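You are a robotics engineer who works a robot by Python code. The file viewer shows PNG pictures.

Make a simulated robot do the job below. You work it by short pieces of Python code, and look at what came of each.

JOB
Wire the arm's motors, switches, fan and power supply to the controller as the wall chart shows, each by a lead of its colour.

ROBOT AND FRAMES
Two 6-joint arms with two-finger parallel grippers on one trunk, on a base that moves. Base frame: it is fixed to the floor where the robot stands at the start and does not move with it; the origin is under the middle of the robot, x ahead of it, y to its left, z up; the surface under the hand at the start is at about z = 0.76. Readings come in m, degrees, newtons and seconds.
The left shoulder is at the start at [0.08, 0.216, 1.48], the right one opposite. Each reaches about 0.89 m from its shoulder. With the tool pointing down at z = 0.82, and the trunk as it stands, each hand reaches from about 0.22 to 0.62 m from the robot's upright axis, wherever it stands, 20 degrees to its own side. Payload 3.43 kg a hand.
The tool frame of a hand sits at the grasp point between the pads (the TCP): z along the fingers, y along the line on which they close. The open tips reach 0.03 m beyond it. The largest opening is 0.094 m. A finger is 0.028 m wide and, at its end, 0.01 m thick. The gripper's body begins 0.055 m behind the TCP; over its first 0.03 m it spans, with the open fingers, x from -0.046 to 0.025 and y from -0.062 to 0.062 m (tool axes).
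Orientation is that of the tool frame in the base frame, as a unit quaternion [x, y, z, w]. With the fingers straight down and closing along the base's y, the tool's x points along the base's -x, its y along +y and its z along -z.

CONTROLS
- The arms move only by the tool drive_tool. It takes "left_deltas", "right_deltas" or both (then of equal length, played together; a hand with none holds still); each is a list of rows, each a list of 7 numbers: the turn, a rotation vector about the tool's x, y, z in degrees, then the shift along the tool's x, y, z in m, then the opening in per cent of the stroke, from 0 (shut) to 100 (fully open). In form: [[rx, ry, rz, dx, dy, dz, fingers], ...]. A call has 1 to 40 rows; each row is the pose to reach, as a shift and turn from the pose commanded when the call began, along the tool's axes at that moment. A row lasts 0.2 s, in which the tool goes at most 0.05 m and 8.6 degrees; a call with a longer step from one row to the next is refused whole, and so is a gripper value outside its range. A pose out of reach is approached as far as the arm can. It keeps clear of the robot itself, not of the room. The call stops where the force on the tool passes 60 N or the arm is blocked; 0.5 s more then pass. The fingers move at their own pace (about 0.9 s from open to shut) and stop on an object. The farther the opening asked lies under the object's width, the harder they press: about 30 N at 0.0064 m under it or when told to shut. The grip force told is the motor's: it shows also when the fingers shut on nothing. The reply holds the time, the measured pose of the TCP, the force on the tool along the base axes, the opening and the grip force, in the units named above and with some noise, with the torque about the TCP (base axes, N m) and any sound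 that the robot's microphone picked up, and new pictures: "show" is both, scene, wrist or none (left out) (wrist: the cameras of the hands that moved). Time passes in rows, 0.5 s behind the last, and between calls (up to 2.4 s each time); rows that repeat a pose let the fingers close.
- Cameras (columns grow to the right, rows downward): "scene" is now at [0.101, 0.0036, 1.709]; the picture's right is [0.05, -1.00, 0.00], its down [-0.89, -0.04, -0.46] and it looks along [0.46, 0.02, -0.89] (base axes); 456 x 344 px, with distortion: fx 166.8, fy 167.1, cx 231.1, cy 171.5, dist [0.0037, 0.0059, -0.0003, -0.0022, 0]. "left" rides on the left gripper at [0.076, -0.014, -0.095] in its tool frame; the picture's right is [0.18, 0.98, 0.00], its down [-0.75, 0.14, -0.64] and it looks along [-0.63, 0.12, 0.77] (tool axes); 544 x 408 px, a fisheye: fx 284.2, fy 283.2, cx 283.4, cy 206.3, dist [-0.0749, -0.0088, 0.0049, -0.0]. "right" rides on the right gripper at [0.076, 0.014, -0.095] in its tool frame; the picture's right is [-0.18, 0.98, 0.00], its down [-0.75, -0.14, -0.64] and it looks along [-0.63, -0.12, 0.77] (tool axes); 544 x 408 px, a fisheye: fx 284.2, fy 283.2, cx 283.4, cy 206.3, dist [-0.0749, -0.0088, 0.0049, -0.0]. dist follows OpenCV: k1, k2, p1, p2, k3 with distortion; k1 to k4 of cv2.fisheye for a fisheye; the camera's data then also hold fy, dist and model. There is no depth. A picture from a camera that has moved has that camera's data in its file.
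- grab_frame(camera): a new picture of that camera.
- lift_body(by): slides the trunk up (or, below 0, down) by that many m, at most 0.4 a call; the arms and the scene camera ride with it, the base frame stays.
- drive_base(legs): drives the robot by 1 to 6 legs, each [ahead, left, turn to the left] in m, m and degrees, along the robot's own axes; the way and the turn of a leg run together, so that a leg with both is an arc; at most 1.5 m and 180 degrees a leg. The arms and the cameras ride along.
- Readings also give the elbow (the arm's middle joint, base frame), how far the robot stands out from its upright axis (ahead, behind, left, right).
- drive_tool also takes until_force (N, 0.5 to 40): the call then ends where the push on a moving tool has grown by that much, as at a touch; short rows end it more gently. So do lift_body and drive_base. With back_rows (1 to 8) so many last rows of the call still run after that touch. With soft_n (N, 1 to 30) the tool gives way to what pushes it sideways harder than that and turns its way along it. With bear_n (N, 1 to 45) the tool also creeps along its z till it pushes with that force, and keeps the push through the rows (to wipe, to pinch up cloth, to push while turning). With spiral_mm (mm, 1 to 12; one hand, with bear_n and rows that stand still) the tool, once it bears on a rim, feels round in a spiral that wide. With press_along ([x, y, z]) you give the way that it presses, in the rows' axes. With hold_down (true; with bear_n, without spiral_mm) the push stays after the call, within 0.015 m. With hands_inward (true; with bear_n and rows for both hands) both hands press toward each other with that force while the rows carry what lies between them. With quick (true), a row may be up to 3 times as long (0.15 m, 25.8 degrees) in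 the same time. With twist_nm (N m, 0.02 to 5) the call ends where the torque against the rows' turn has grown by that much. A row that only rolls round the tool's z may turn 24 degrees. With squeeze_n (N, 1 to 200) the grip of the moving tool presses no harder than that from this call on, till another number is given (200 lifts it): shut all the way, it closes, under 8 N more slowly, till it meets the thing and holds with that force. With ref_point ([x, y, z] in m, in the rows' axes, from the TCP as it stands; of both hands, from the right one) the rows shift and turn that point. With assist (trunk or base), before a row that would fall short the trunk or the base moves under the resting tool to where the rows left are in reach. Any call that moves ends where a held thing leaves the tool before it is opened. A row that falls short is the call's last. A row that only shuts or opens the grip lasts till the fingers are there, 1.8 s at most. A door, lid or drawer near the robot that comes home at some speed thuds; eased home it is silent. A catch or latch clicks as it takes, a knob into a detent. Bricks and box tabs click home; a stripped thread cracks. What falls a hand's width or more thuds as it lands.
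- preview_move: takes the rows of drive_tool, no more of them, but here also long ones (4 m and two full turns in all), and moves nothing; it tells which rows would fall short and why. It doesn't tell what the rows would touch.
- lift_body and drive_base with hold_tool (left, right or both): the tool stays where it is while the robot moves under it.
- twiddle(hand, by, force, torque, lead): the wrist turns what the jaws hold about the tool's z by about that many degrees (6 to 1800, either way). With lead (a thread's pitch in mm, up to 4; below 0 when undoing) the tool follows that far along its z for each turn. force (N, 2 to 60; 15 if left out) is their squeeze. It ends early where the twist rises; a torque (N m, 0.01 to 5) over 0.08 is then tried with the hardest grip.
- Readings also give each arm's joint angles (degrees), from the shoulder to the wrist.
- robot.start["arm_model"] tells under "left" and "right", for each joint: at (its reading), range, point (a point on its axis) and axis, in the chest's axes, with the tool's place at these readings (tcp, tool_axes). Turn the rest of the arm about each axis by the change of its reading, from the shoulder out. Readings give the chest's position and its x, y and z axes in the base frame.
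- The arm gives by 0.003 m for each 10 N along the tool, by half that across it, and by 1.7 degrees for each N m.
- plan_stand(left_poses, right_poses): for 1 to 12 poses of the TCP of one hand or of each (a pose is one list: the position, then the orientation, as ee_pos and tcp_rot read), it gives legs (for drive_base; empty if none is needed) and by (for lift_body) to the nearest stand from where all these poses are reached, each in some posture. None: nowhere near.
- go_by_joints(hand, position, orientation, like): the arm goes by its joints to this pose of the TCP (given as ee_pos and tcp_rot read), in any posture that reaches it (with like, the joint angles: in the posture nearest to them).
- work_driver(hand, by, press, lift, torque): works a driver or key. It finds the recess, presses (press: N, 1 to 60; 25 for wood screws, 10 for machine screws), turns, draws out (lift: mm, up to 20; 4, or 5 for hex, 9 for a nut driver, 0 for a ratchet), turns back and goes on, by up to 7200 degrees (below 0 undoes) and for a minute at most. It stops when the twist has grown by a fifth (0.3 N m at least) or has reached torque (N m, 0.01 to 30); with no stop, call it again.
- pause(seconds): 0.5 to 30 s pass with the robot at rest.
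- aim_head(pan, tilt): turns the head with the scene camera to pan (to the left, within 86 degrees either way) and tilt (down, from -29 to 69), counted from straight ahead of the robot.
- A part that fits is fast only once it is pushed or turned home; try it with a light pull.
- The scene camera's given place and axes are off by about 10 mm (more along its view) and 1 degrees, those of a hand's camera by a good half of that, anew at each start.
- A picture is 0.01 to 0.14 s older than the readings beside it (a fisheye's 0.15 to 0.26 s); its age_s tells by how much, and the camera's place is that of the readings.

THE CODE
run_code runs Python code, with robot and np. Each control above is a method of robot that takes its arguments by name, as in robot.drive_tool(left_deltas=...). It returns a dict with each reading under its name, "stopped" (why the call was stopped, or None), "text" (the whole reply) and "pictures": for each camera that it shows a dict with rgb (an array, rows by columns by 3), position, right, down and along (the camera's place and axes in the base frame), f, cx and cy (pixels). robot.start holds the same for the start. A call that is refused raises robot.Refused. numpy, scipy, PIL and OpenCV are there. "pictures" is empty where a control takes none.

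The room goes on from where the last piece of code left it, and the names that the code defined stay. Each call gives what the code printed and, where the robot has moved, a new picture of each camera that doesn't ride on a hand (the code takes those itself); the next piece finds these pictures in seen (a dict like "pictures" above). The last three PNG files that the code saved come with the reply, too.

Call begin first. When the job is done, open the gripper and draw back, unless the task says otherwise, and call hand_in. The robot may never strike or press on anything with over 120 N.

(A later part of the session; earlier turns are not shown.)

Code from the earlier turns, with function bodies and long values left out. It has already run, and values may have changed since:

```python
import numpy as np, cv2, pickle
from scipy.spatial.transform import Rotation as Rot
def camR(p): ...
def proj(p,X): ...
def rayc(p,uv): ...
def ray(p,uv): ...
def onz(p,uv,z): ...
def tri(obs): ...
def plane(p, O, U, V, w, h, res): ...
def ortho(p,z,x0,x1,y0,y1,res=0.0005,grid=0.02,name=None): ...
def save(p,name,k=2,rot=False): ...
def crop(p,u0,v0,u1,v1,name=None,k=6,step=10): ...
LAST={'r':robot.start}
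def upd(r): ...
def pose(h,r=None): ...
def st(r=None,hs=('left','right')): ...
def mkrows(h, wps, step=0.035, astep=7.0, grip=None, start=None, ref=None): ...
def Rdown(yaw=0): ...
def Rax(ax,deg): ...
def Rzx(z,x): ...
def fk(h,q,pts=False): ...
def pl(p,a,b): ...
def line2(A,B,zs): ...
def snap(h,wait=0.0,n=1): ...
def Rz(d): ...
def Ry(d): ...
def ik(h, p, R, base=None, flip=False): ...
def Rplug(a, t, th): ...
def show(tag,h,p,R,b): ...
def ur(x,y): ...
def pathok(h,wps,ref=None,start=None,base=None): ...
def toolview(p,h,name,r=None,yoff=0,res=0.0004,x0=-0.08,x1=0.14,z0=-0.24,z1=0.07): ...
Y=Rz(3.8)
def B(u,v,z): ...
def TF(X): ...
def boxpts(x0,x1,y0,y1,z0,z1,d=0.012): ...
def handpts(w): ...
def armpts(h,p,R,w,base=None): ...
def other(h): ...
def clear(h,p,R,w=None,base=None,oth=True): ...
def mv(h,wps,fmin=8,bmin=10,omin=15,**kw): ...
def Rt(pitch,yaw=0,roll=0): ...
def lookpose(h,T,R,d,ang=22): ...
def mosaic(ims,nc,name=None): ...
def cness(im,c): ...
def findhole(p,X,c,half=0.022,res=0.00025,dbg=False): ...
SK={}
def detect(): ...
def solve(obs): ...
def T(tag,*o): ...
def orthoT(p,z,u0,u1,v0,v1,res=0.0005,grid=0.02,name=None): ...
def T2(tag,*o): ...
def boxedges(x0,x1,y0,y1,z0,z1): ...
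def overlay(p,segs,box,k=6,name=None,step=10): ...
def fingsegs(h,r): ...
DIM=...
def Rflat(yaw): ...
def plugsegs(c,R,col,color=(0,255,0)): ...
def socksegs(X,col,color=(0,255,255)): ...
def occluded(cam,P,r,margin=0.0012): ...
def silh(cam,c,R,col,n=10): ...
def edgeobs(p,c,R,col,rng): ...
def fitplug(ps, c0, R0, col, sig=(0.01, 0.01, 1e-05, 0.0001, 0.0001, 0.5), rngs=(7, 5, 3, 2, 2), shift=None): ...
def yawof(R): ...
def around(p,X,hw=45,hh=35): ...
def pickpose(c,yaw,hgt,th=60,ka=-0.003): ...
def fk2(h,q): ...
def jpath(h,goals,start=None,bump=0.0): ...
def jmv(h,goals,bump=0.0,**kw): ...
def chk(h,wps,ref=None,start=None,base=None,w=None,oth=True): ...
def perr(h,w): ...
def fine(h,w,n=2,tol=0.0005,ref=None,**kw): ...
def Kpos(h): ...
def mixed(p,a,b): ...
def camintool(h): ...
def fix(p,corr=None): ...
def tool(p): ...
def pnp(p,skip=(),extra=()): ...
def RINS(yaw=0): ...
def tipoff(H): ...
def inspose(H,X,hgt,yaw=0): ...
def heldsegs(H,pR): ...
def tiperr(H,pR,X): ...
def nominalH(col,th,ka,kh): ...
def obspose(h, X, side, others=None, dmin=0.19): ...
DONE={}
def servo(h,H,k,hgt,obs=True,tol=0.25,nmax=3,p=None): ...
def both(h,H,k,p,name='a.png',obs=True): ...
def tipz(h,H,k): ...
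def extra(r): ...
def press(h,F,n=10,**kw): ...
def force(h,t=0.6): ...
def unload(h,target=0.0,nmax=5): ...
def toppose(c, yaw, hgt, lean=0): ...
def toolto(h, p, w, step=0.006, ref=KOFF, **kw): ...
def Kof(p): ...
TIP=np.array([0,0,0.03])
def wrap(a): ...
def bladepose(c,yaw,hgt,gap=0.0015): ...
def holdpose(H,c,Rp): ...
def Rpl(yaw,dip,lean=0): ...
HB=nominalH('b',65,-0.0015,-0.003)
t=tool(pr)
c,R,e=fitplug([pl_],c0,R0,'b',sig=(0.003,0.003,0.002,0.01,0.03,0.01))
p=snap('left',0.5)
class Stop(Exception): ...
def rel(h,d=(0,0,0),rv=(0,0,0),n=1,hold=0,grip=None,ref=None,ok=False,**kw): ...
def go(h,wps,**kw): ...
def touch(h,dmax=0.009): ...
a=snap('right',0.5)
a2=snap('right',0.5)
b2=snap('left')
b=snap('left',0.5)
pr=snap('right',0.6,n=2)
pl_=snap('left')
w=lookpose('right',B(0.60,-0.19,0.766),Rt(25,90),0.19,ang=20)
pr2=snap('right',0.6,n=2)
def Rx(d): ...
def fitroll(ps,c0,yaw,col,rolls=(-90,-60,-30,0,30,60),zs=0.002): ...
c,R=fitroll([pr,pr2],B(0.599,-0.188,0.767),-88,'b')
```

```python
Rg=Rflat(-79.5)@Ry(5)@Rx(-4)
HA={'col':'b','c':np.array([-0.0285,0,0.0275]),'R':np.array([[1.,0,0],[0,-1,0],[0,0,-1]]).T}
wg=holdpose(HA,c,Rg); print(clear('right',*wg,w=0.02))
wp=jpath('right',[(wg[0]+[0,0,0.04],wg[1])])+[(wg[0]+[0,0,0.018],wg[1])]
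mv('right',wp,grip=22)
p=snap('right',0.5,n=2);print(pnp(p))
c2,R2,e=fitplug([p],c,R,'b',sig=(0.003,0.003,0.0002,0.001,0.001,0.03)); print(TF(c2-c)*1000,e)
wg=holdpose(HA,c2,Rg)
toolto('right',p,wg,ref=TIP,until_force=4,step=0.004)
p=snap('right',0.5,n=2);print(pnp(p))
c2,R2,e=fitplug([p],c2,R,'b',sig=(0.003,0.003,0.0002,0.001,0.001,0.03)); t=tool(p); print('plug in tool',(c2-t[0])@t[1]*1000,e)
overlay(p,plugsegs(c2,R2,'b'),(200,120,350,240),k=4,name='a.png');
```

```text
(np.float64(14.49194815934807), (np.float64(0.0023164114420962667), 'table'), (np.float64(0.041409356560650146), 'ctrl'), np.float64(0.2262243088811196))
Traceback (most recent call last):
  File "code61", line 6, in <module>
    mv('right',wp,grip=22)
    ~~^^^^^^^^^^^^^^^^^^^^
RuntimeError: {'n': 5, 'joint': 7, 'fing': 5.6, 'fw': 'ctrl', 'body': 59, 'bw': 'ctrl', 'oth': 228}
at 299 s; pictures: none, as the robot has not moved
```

```python
rel('right',grip=22,hold=2)
mv('right',wp)
p=snap('right',0.5,n=2);print(pnp(p))
c2,R2,e=fitplug([p],c,R,'b',sig=(0.003,0.003,0.0002,0.001,0.001,0.03)); print(TF(c2-c)*1000,e)
wg=holdpose(HA,c2,Rg)
toolto('right',p,wg,ref=TIP,until_force=4,step=0.004)
p=snap('right',0.5,n=2);print(pnp(p))
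c2,R2,e=fitplug([p],c2,R,'b',sig=(0.003,0.003,0.0002,0.001,0.001,0.03)); t=tool(p); print('plug in tool',(c2-t[0])@t[1]*1000,e)
overlay(p,plugsegs(c2,R2,'b'),(200,120,350,240),k=4,name='a.png');
```

```text
(['P7', 'D7', 'P8', 'P9'], 0.06, array([-0.1,  1.1,  1. ]))
[-0.014  0.443  0.034] (32, 0.02, 1.0)
(['P8', 'P9'], 0.05, array([-0.1,  0.5,  0.4]))
plug in tool [-27.057  -0.384  26.655] (27, 0.05, 1.0)
at 304 s; pictures: scene, a.png
```

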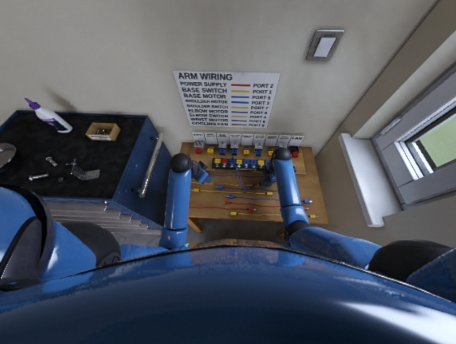

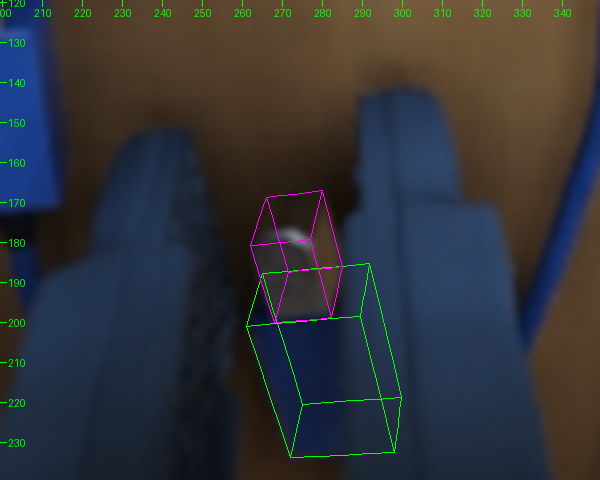

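```python
rel('right',TF(Rg[:,0])*0.0014)
r=rel('right',grip=0,hold=3); print(r['right_gripper_width'],r['right_gripper_force'],r['right_wrist_force'])
HA['c']=np.array([-0.0285,0,0.027])
rel('right',(0,0,0.035),n=4)
cH=B(0.60,-0.275,0.915); RH=Rpl(-90,0,25)
wA=holdpose(HA,cH,RH); wB=holdpose(HB,cH,RH); print(ik('right',*wA)[:2],ik('left',*wB)[:2])
wm=holdpose(HA,B(0.60,-0.23,0.85),Rpl(-85,0,18))
print(chk('right',[wm,wA])); mv('right',[wm,wA],step=0.012,astep=5); st(hs=('right',))
pl_=snap('left',0.5); save(pl_,'a.png',rot=True)
```

```text
0.007 29.7 [-0.1, 0.9, -0.3]
(array([  5.036,  -2.734, 125.268,   2.201, -97.606, -94.386]), np.float64(17.39376949062509)) (array([-31.529,  10.585,  87.559,  55.367, -55.451,  90.905]), np.float64(59.440541278957554))
{'n': 7, 'joint': 11, 'fing': 49.1, 'fw': 'table', 'body': 94, 'bw': 'ctrl', 'oth': 233}
right p [ 0.609 -0.264  0.942] z [ 0.423  0.031 -0.905] x [ 0.063 -0.998 -0.005] F [-0.1, 0.0, 0.2] w 0.007 30.3 q [5.2, -2.4, 0.0, 125.5, 2.5, -98.3, -94.2]
stopped None clock 310.4 base [0.1225, -0.0524, 3.8] chest [0.1203, -0.0525, 1.3492]
at 311 s; pictures: scene, a.png
```

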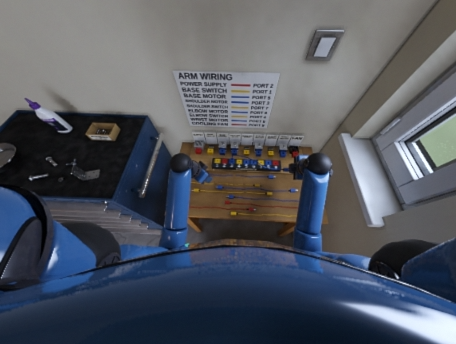

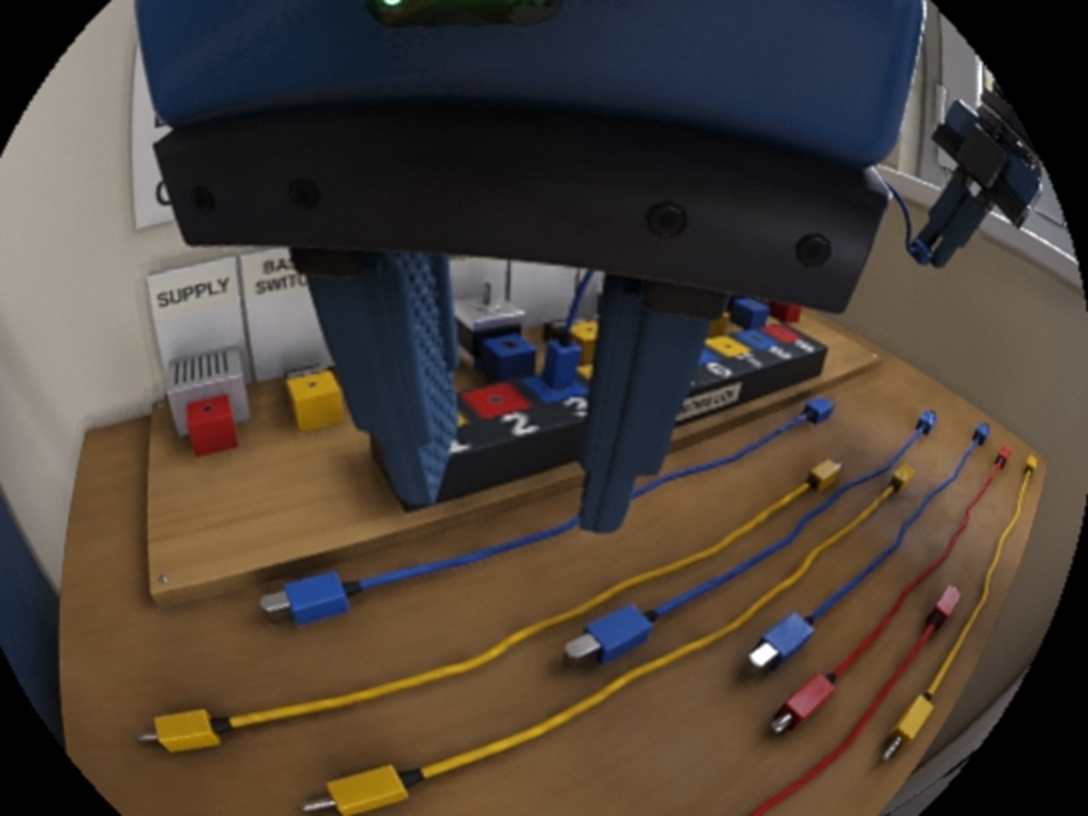

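```python
print(TF(RH.T))
pre=holdpose(HB,cH+RH@[-0.05,0,0.04]+B(-0.05,0,-0.01),RH)
wp=jpath('left',[(B(0.50,0.0,0.95),Rt(30,-60)),pre]); print(chk('left',wp,w=0.036))
mv('left',wp,grip=38)
pl_=snap('left',0.5); save(pl_,'a.png')
```

```text
[[ 0.    -1.     0.   ]
 [ 0.906  0.     0.423]
 [-0.423 -0.     0.906]]
{'n': 33, 'joint': 14, 'fing': 118.1, 'fw': 'table', 'body': 150, 'bw': 'table', 'oth': 27}
at 319 s; pictures: scene, a.png
```

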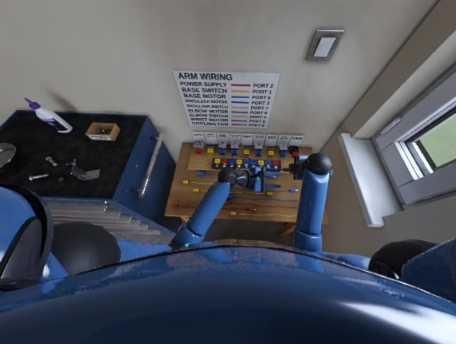

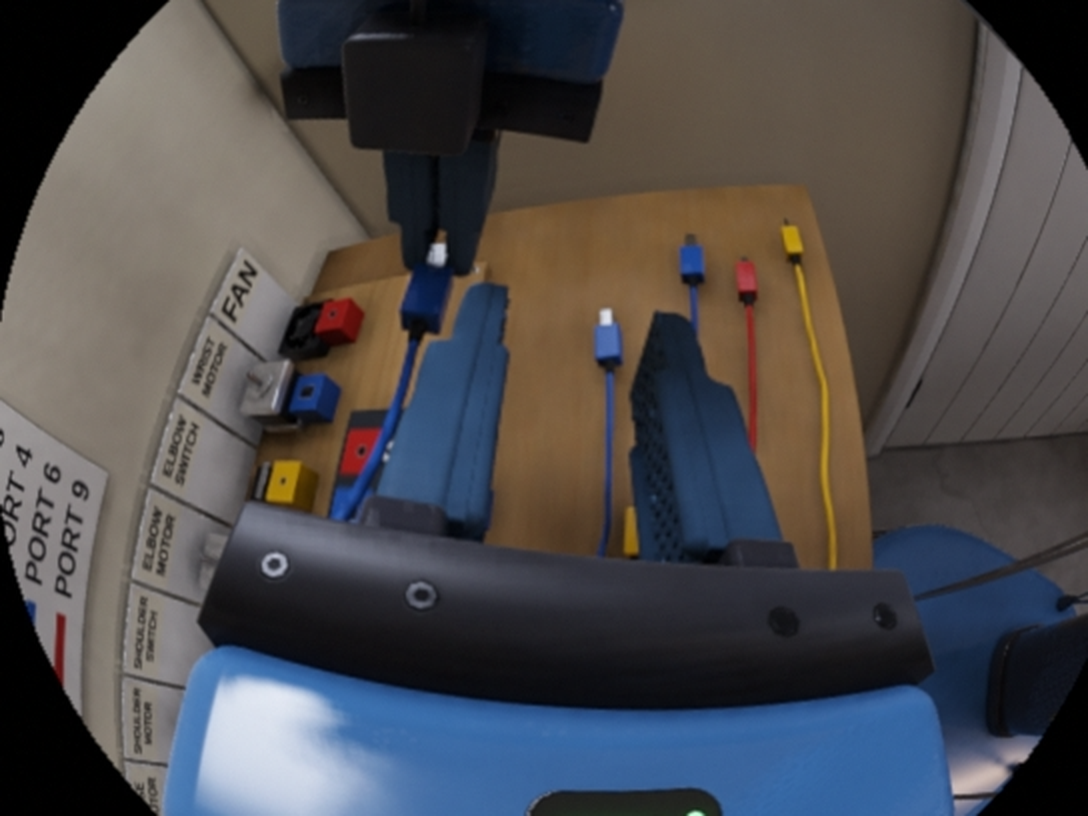

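```python
h1=holdpose(HB,cH+RH@[-0.015,0,0.042]+B(-0.04,0,-0.01),RH)
hov=holdpose(HB,cH+RH@[-0.010,0,0.03],RH); print(chk('left',[h1,hov]))
mv('left',[h1,hov],omin=8,step=0.012)
p=snap('left',0.6,n=2); pr=snap('right',0,n=2); print(pnp(p),pnp(pr))
t=tool(pr); c0=t[0]+t[1]@HA['c']; R0=t[1]@HA['R']
c,R,e=fitplug([p],c0,R0,'b',sig=(0.003,0.003,0.001,0.01,0.03,0.01)); print(TF(c)*1000,(c-c0)@R0*1000,np.degrees(Rot.from_matrix(R0.T@R).as_rotvec()),e)
overlay(p,plugsegs(c,R,'b'),(190,110,380,280),k=4,name='a.png');
```

```text
{'n': 4, 'joint': 41, 'fing': 153.5, 'fw': 'ctrl', 'body': 154, 'bw': 'table', 'oth': 11}
[] []
[ 600.607 -278.399  914.575] [ 3.133 -1.03  -2.66 ] [-0.022  0.103 -0.009] (47, 0.04, 1.0)
at 321 s; pictures: scene, a.png
```

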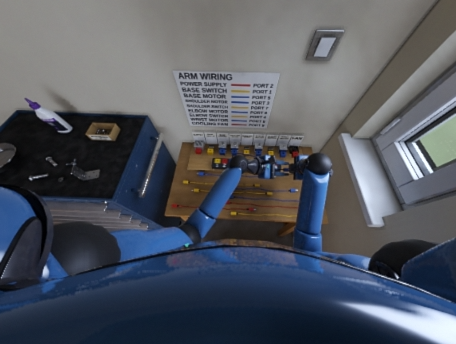

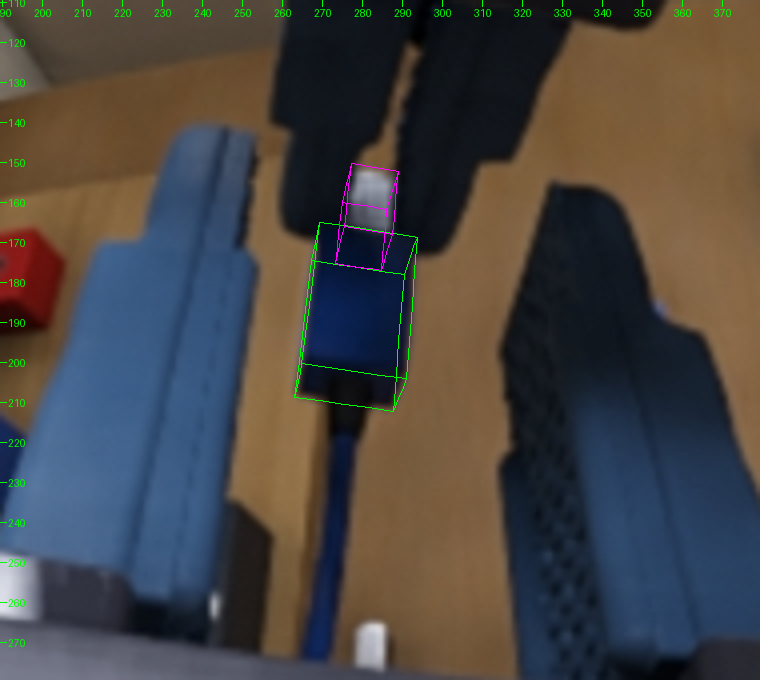

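```python
sg=(0.003,0.003,0.0001,0.001,0.001,0.001)
c,R,e=fitplug([p],c0,R0,'b',sig=sg); print((c-c0)@R0*1000,e)
toolto('left',p,holdpose(HB,c+R@[-0.003,0,0],R),until_force=5)
p=snap('left',0.6,n=2); pnp(p)
c,R,e=fitplug([p],c,R0,'b',sig=sg); print((c-c0)@R0*1000,e)
t=tool(p); print('off',(c-t[0]-t[1]@HB['c'])@R*1000)
toolto('left',p,holdpose(HB,c,R),until_force=4)
p=snap('left',0.6,n=2); pnp(p)
c,R,e=fitplug([p],c,R0,'b',sig=sg); t=tool(p); print('off',(c-t[0]-t[1]@HB['c'])@R*1000,e,LAST['r']['left_wrist_force'],LAST['r']['right_wrist_force'])
overlay(p,plugsegs(c,R,'b'),(190,110,380,280),k=4,name='a.png');
```

```text
[ 1.908 -0.739 -0.004] (48, 0.22, 0.94)
[ 1.778 -0.071 -0.014] (45, 0.25, 0.98)
off [ 1.79  -0.271  1.683]
off [-0.548  0.675 -0.555] (46, 0.25, 0.96) [0.2, -0.2, 0.0] [0.1, 0.5, 0.1]
at 325 s; pictures: scene, a.png
```

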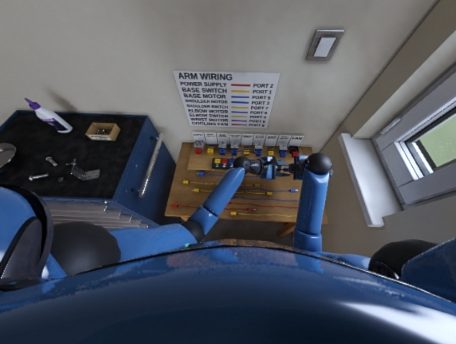

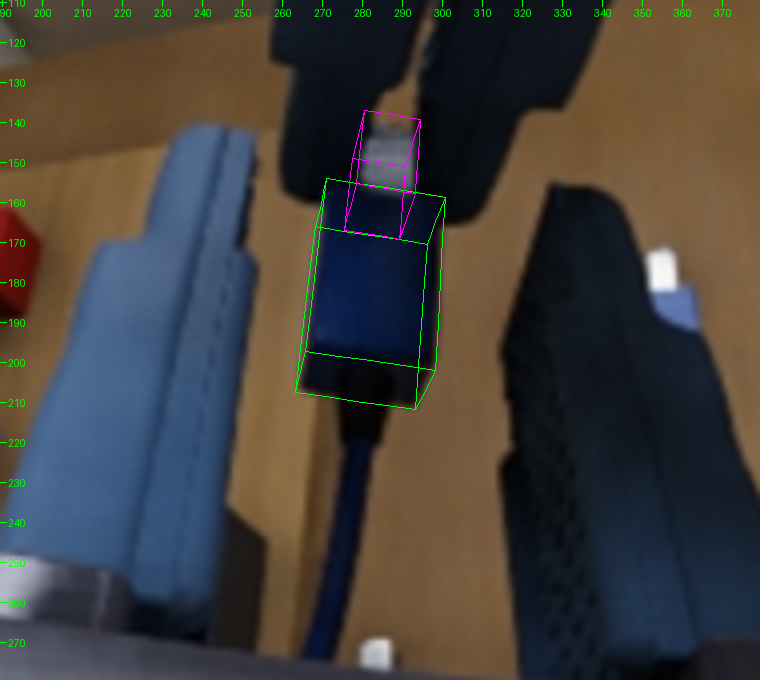

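```python
rel('left',TF(R@[-0.001,0.0006,0]))
r=rel('left',grip=0,hold=4,squeeze_n=200); print(r['left_gripper_width'],r['left_gripper_force'],r['left_wrist_force'],r['right_wrist_force'])
assert 0.013<r['left_gripper_width']<0.016
r=rel('right',grip=25,hold=2)
rel('right',TF(R@[0.04,0,0.015]),n=4)
p=snap('left',0.6,n=2); pr=snap('right',0,n=2); print(LAST['r']['left_gripper_width'])
mosaic([overlay(p,heldsegs(HB,tool(p)),(235,115,335,215),k=5),overlay(pr,heldsegs(HB,tool(p)),around(pr,c,50,50),k=5)],2,'a.png');
```

```text
0.0147 30.2 [-2.4, 0.6, -0.3] [2.5, 0.1, -0.2]
0.0147
at 330 s; pictures: scene, a.png
```

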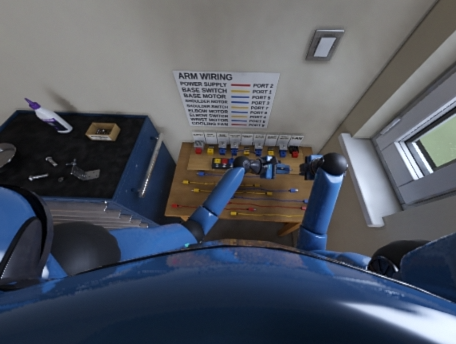

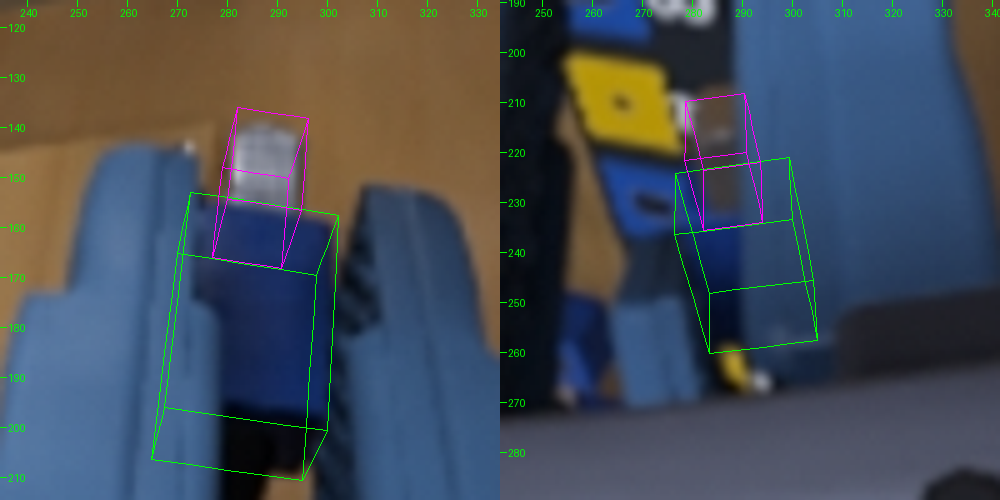

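```python
for k in 'b': DIM['b']=(0.026,0.016,0.012,0.012,0.008,0.0116)
H=HB
jmv('right',[(B(0.60,-0.40,0.92),Rt(35,20))],grip=100,omin=10)
w1=inspose(H,B(0.68,-0.19,0.80),0.09); w2=inspose(H,B(0.765,-0.11,0.796),0.075)
wp=jpath('left',[w1])+[w2]; print(chk('left',wp))
mv('left',wp)
ob=obspose('right',B(0.76,-0.10,0.83),-1); print(ob[2],TF(ob[1][0]))
jmv('right',[ob[1]])
pl_=snap('left',0.5); pr=snap('right'); save(pl_,'a.png',rot=True); save(pr,'b.png',rot=True)
```

```text
{'n': 23, 'joint': 24, 'fing': 73.6, 'fw': 'ctrl', 'body': 95, 'bw': 'wall', 'oth': 48}
(75, 0.28, 22, 22, 0) [ 0.738 -0.237  0.924]
at 341 s; pictures: scene, a.png, b.png
```

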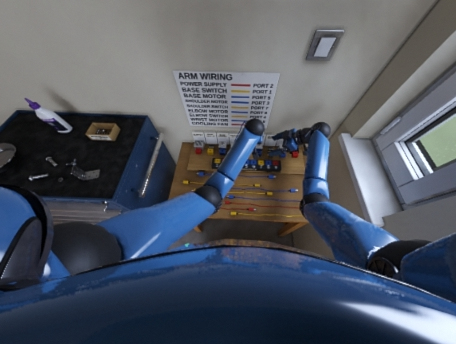

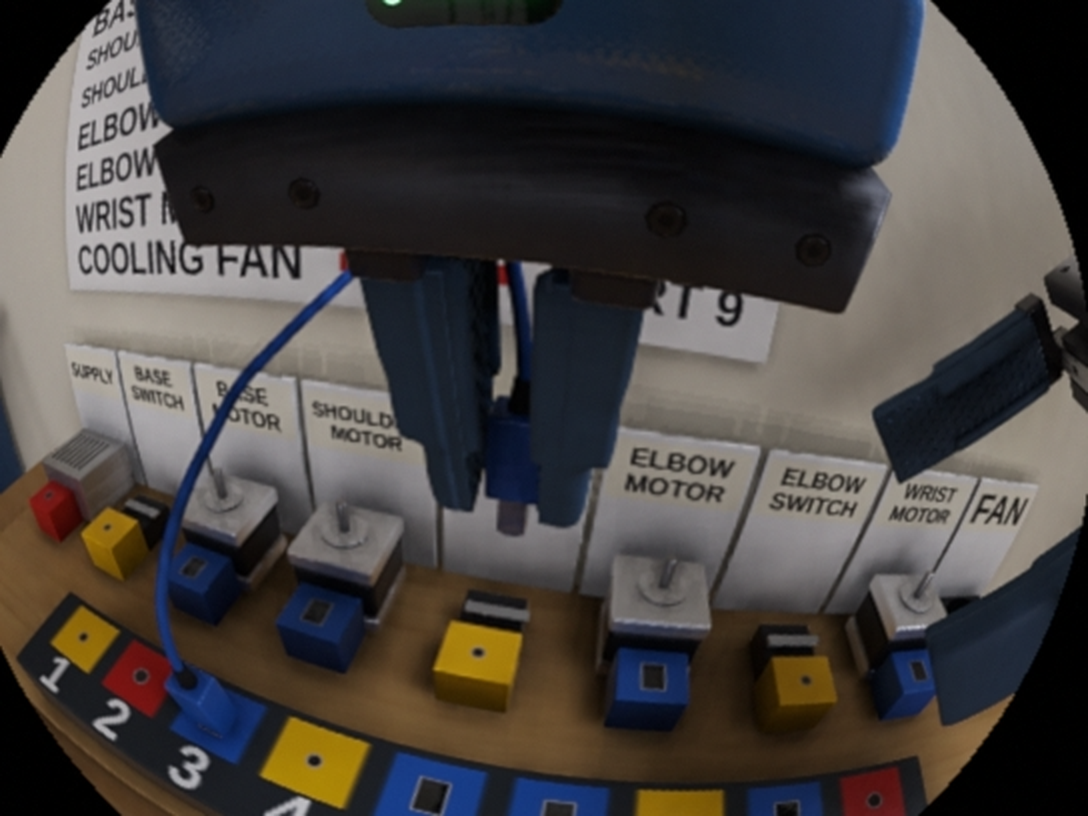

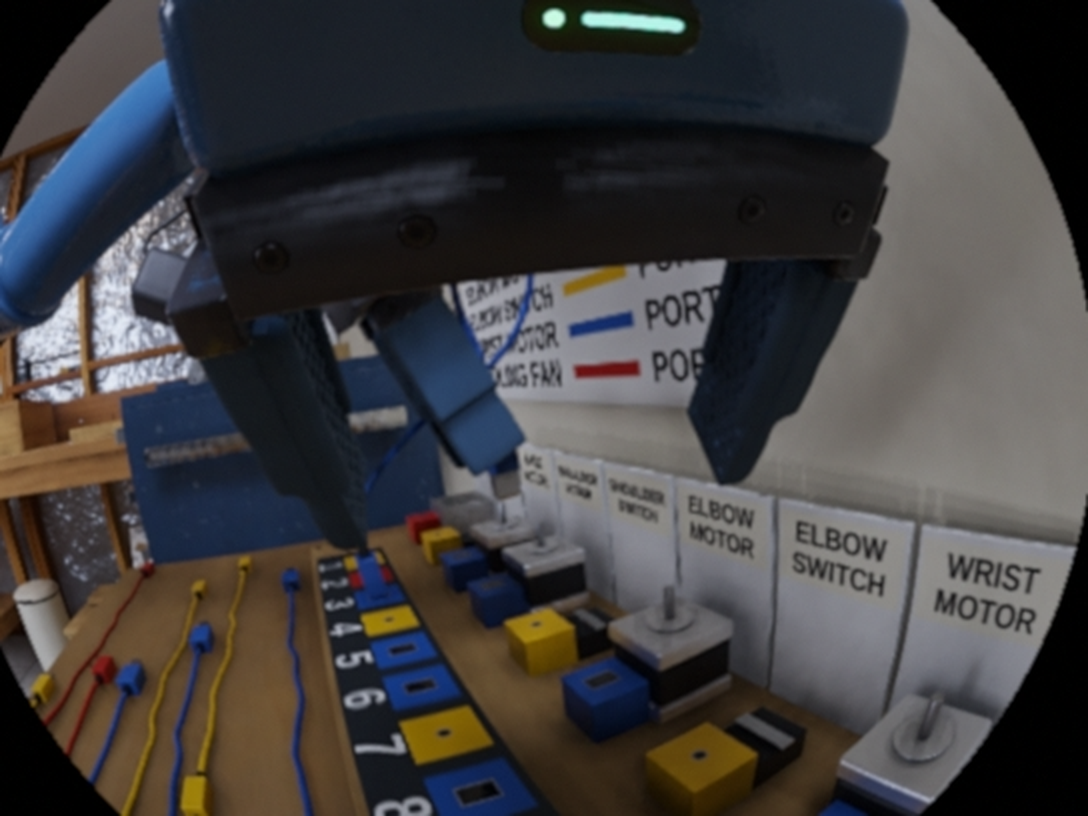

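```python
wp=[inspose(H,SK['D4']+B(0,-0.05,0),0.03),inspose(H,SK['D4'],0.018)]; print(chk('left',wp))
mv('left',wp,step=0.012)
ob=obspose('right',SK['D4'],-1); print(ob[2],TF(ob[1][0]))
jmv('right',[ob[1]])
p=servo('left',H,'D4',0.006,nmax=1)
both('left',H,'D4',p); save(p,'b.png',rot=True)
```

```text
{'n': 4, 'joint': 36, 'fing': 27.1, 'fw': 'shaft', 'body': 81, 'bw': 'wall', 'oth': 47}
(75, 0.28, 22, 22, 25) [ 0.705 -0.159  0.889]
err [-3.58 -1.08 17.48] [ 0.3  0.  -0.5] (['P1', 'P2', 'D2', 'D3', 'P4', 'P5', 'D5', 'P6', 'P7', 'D7'], 0.1, array([-0.5,  0.7, -0.2]))
err [-0.37  0.44  6.43] [-0.2  0.1  0.1] (['P1', 'P2', 'D2', 'P4', 'P5', 'D5', 'P6'], 0.1, array([-1.3,  0.6,  0.1]))
obs (['P5', 'D5', 'P6', 'P7'], 0.09, array([-0.1, -0.5,  0.1]))
at 347 s; pictures: scene, a.png, b.png
```

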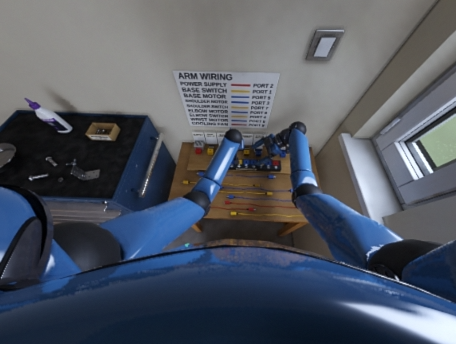

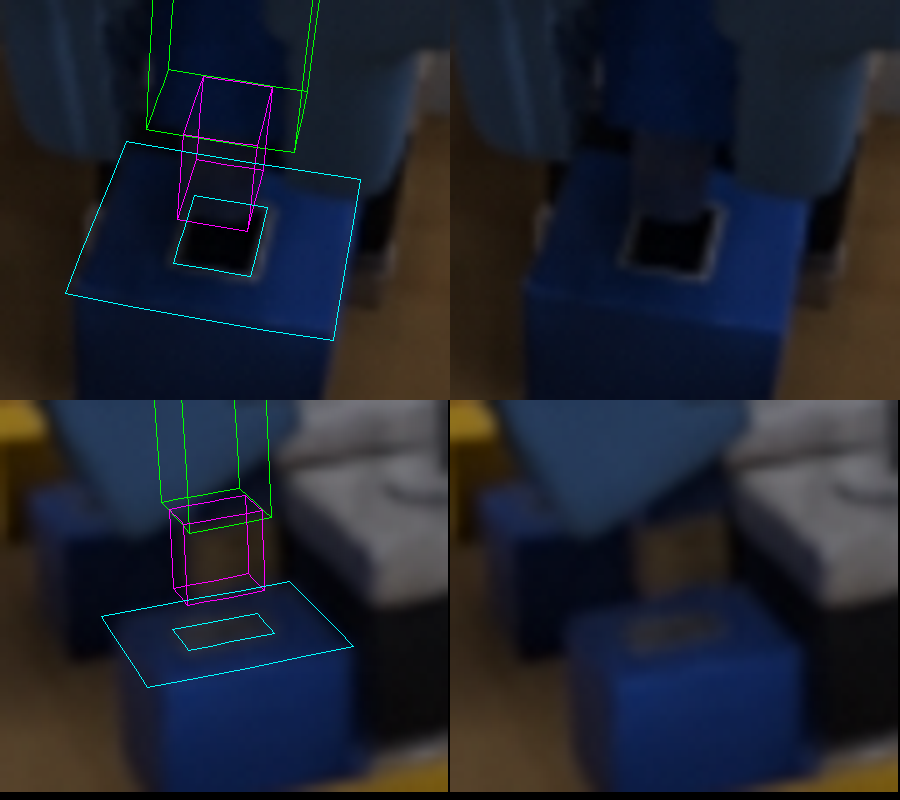

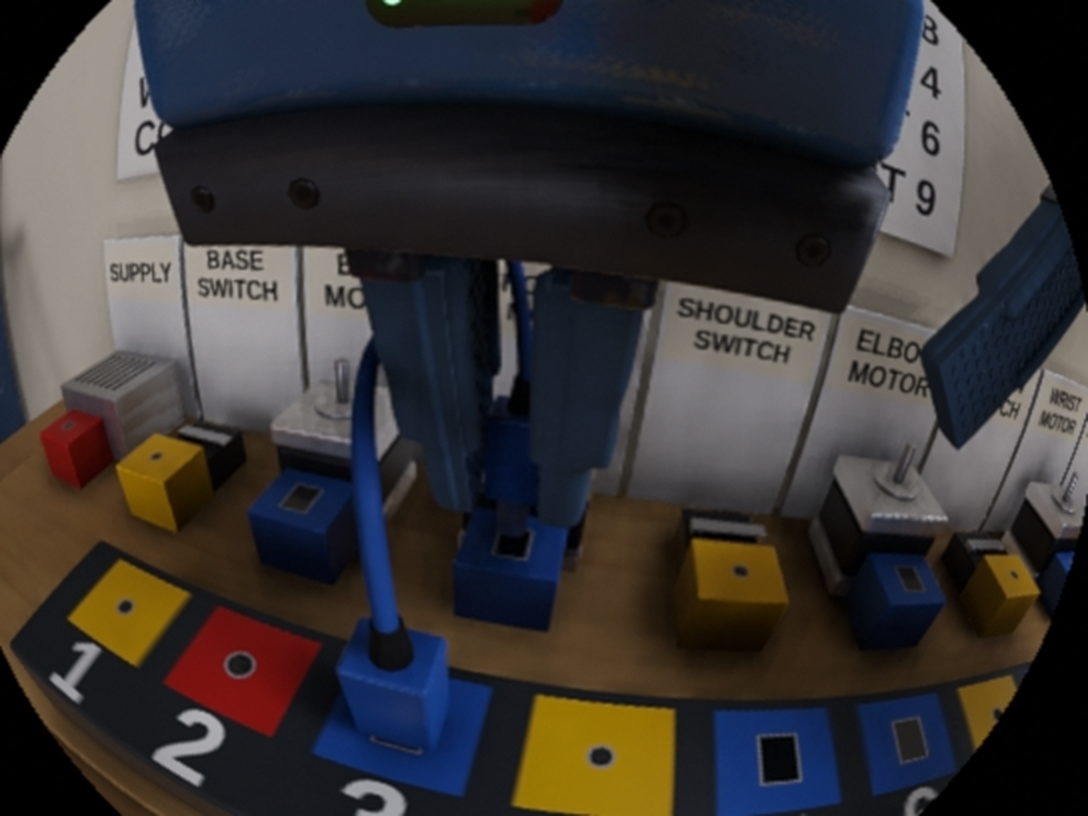

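```python
H=dict(HB);H['c']=HB['c']-0.0007*HB['R'][:,2]
p=servo('left',H,'D4',0.003,nmax=2,tol=0.3,p=p)
def descend(h,H,k,p,F=6):
    e,a=tiperr(H,tool(p),SK[k]); d=-(e[2]/1000+DIM[H['col']][3]+0.002)
    lat=np.clip(-e[:2]/1000,-0.0006,0.0006)*0.7
    r=rel(h,(lat[0],lat[1],d),n=int(-d/0.0012),until_force=F,ok=True)
    p=snap(h,0.5,n=2);info=pnp(p);e,a=tiperr(H,tool(p),SK[k]);print('after descent',e,a,TF(LAST['r'][h+'_wrist_force']).round(1),bool(r['stopped']),len(info) and len(info[0]))
    return p,e
p,e=descend('left',H,'D4',p)
both('left',H,'D4',p)
```

```text
err [0.33 0.44 6.43] [-0.2  0.1  0.1] (['P1', 'P2', 'D2', 'P4', 'P5', 'D5', 'P6'], 0.1, array([-1.3,  0.6,  0.1]))
err [0.39 0.39 1.9 ] [-0.2  0.1  0.1] (['P1', 'P2', 'D2', 'P4', 'P5', 'D5', 'P6'], 0.08, array([-0.3,  0.2, -0.2]))
err [-0.08  0.32  3.17] [-0.2  0.1  0.1] (['P1', 'P2', 'D2', 'P4', 'P5', 'D5', 'P6'], 0.09, array([ 0.2,  0.9, -0.5]))
after descent [ 1.03 -0.61  0.59] [-0.3 -0.3  0.1] [-0.1 -0.1  0.7] True 7
obs (['P5', 'D5', 'P6', 'P7'], 0.08, array([-0.1, -0.5,  0. ]))
at 352 s; pictures: scene, a.png
```

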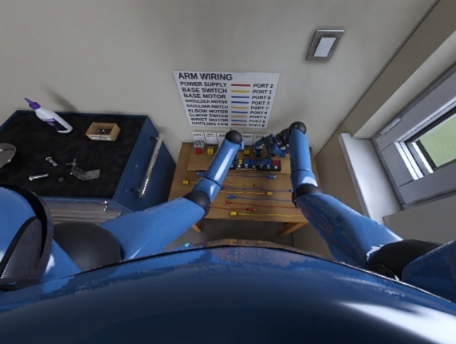

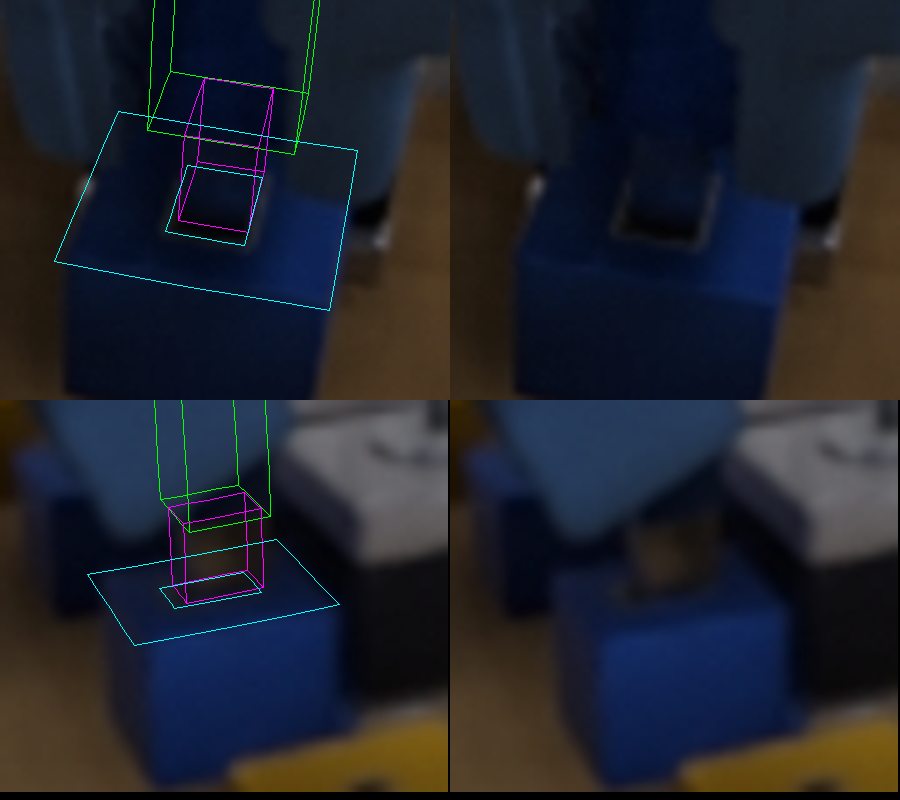

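```python
rel('left',(-0.001,0.0004,0.0))
r=press('left',18,n=5,spiral_mm=3); print(tipz('left',H,'D4'))
p=snap('left',0.5,n=2); print(pnp(p),tiperr(H,tool(p),SK['D4']),LAST['r']['left_wrist_force'],extra(LAST['r']))
both('left',H,'D4',p)
```

```text
press 18 [-1.9, 0.0, 2.6] [0.05, 0.12, 0.03] 0.0147 ['the left tool went since the first touch: [-0.0004, -0.0003, -0.0084]', 'heard: snap', 'stopped in row 5 (left hand): it sank and bears again, or is held from two sides; the commanded pose is now the measured one']
[  0.46  -0.9  -11.98]
(['P1', 'P2', 'D3', 'P4', 'P5', 'D5', 'P6'], 0.11, array([-0.7,  0.8,  0. ])) (array([ -1.  ,  -0.32, -11.68]), array([-0.3, -1.3,  0. ])) [-2.4, -0.3, 2.9] []
obs (['P5', 'D5', 'P6', 'P7'], 0.08, array([-0.2, -0.5,  0.1]))
at 357 s; pictures: scene, a.png
```

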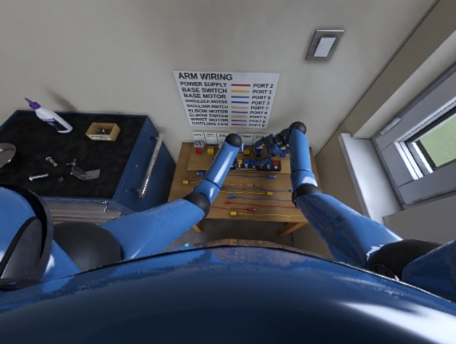

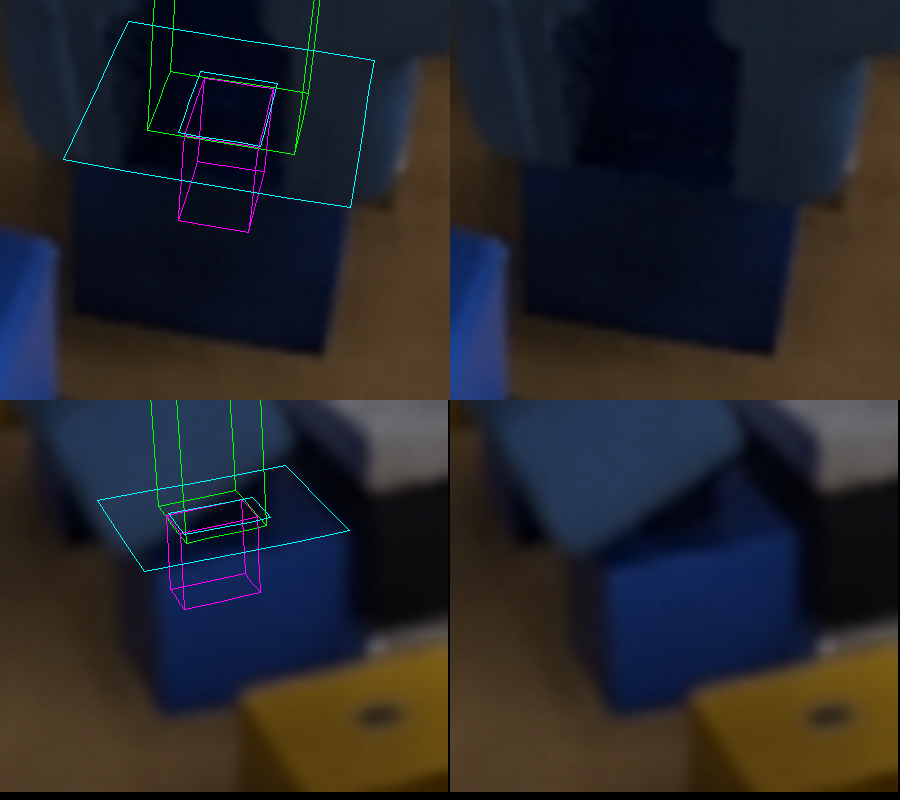

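```python
def pulltest(h):
    F0=force(h,0.5); z0=pose(h)[0][2]
    r=rel(h,(0,0,0.004),n=8,until_force=float(np.clip(F0[2]+3,2.5,9)),ok=True)
    print('pull: held' if r['stopped'] else 'pull: NO RESISTANCE',F0.round(1),TF(r[h+'_wrist_force']).round(1),round((pose(h)[0][2]-z0)*1000,1))
    return bool(r['stopped'])
def release(h,col,back=0.05):
    g={'b':25,'y':21,'r':21}[col]
    r=rel(h,grip=g,hold=3)
    pp,RR=pose(h); rel(h,TF(-RR[:,2])*back,n=6,until_force=7)
assert pulltest('left')
release('left','b'); DONE['D4']='B2'
pl_=snap('left',0.5); pr=snap('right'); mosaic([pl_['rgb'][::-1,::-1],pr['rgb'][::-1,::-1]],2,'a.png');
```

```text
pull: held [-1.6  1.2  3. ] [-1.6 -1.1 -3.1] 0.1
at 364 s; pictures: scene, a.png
```

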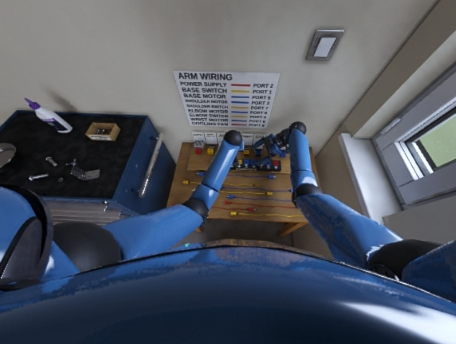

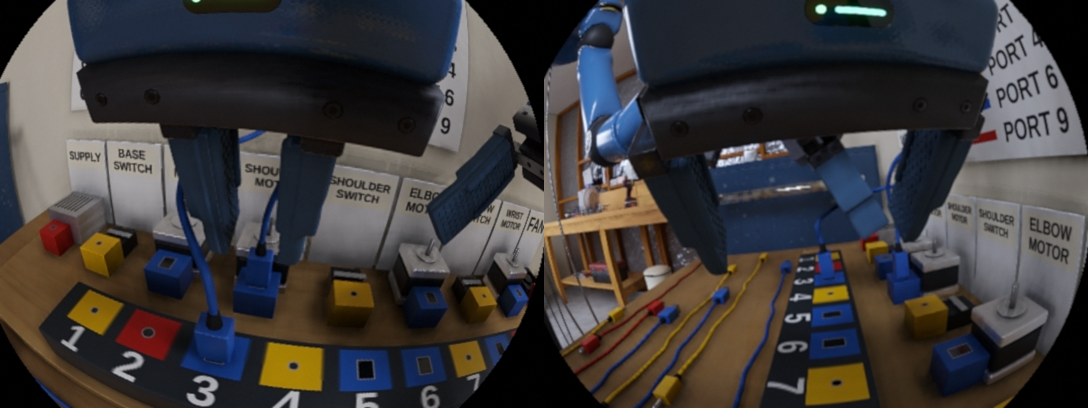

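```python
rel('left',(-0.04,-0.015,0.05),n=6,until_force=6); rel('left',(-0.07,0,0.0),n=5,until_force=6)
jmv('right',[(B(0.62,-0.30,0.93),Rt(20,10))])
jmv('left',[(B(0.62,0.06,0.93),Rt(15,0))],grip=100)
pl_=snap('left',0.5,n=2); pr=snap('right',0,n=2); print(pnp(pl_),pnp(pr)); save(pl_,'a.png',rot=True); save(pr,'b.png',rot=True)
```

```text
(['P1', 'P2', 'P4'], 0.09, array([-0.3,  0.7,  0.3])) (['P8', 'P9'], 0.03, array([ 0.1, -0.4,  0. ]))
at 376 s; pictures: scene, a.png, b.png
```

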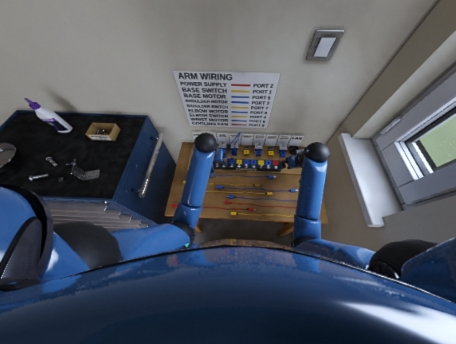

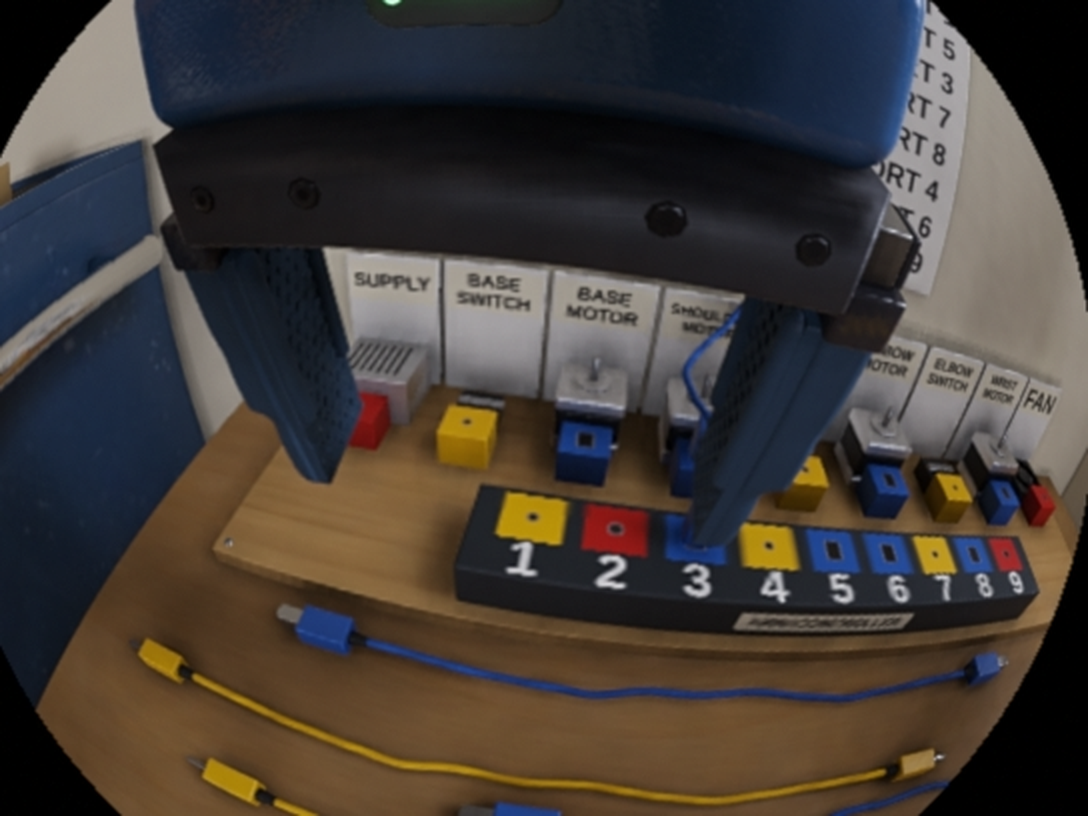

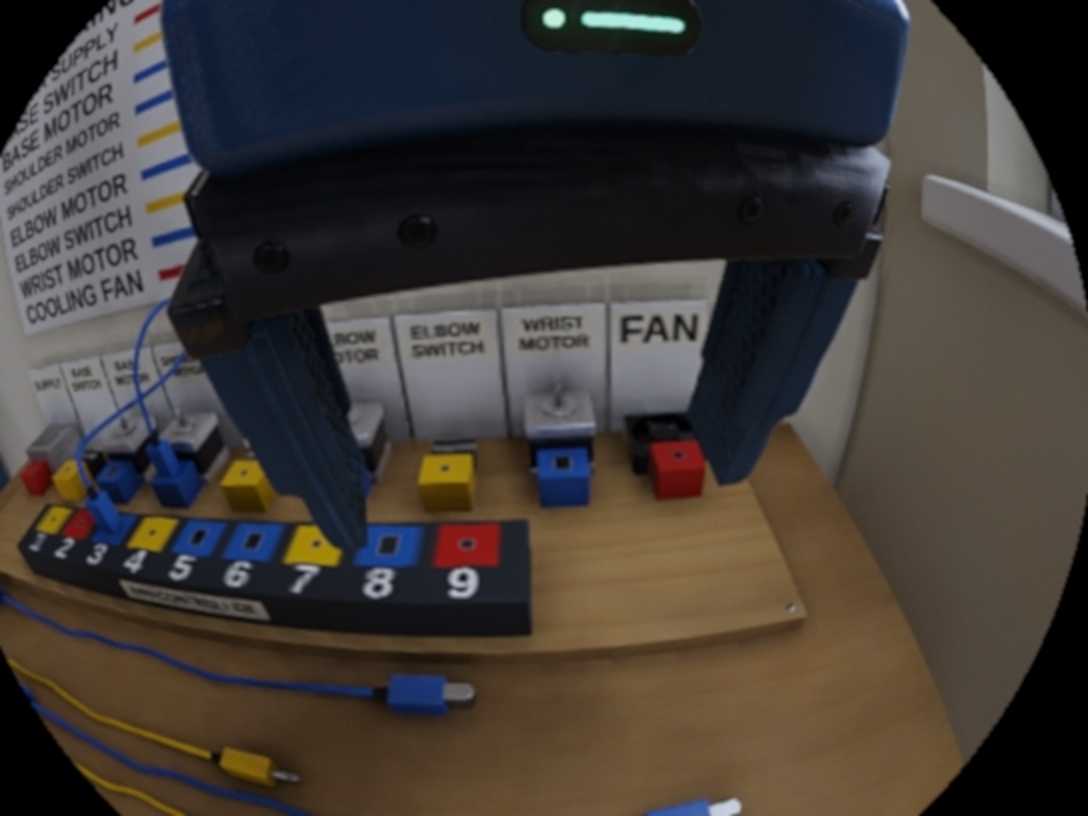

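```python
jmv('left',[(B(0.50,0.10,0.90),Rt(0,0))],omin=10) if False else None
w=lookpose('left',B(0.53,0.10,0.766),Rt(3,0),0.23,ang=16); print(TF(w[0]),ik('left',*w)[:2])
jmv('left',[w]); w=lookpose('right',B(0.53,-0.28,0.766),Rt(3,0),0.23,ang=16); jmv('right',[w])
pl_=snap('left',0.6,n=2); pr=snap('right',0,n=2); print(pnp(pl_),pnp(pr))
mosaic([orthoT(pl_,0.766,0.38,0.67,-0.10,0.31,res=0.0006,grid=0.04),orthoT(pr,0.766,0.38,0.67,-0.50,-0.09,res=0.0006,grid=0.04)],2,'a.png');
```

```text
[0.537 0.102 0.893] (array([  -8.941,   -0.458,  117.328,   -0.518, -113.896,    8.843]), np.float64(1.1043569002419815))
[] []
at 379 s; pictures: scene, a.png
```

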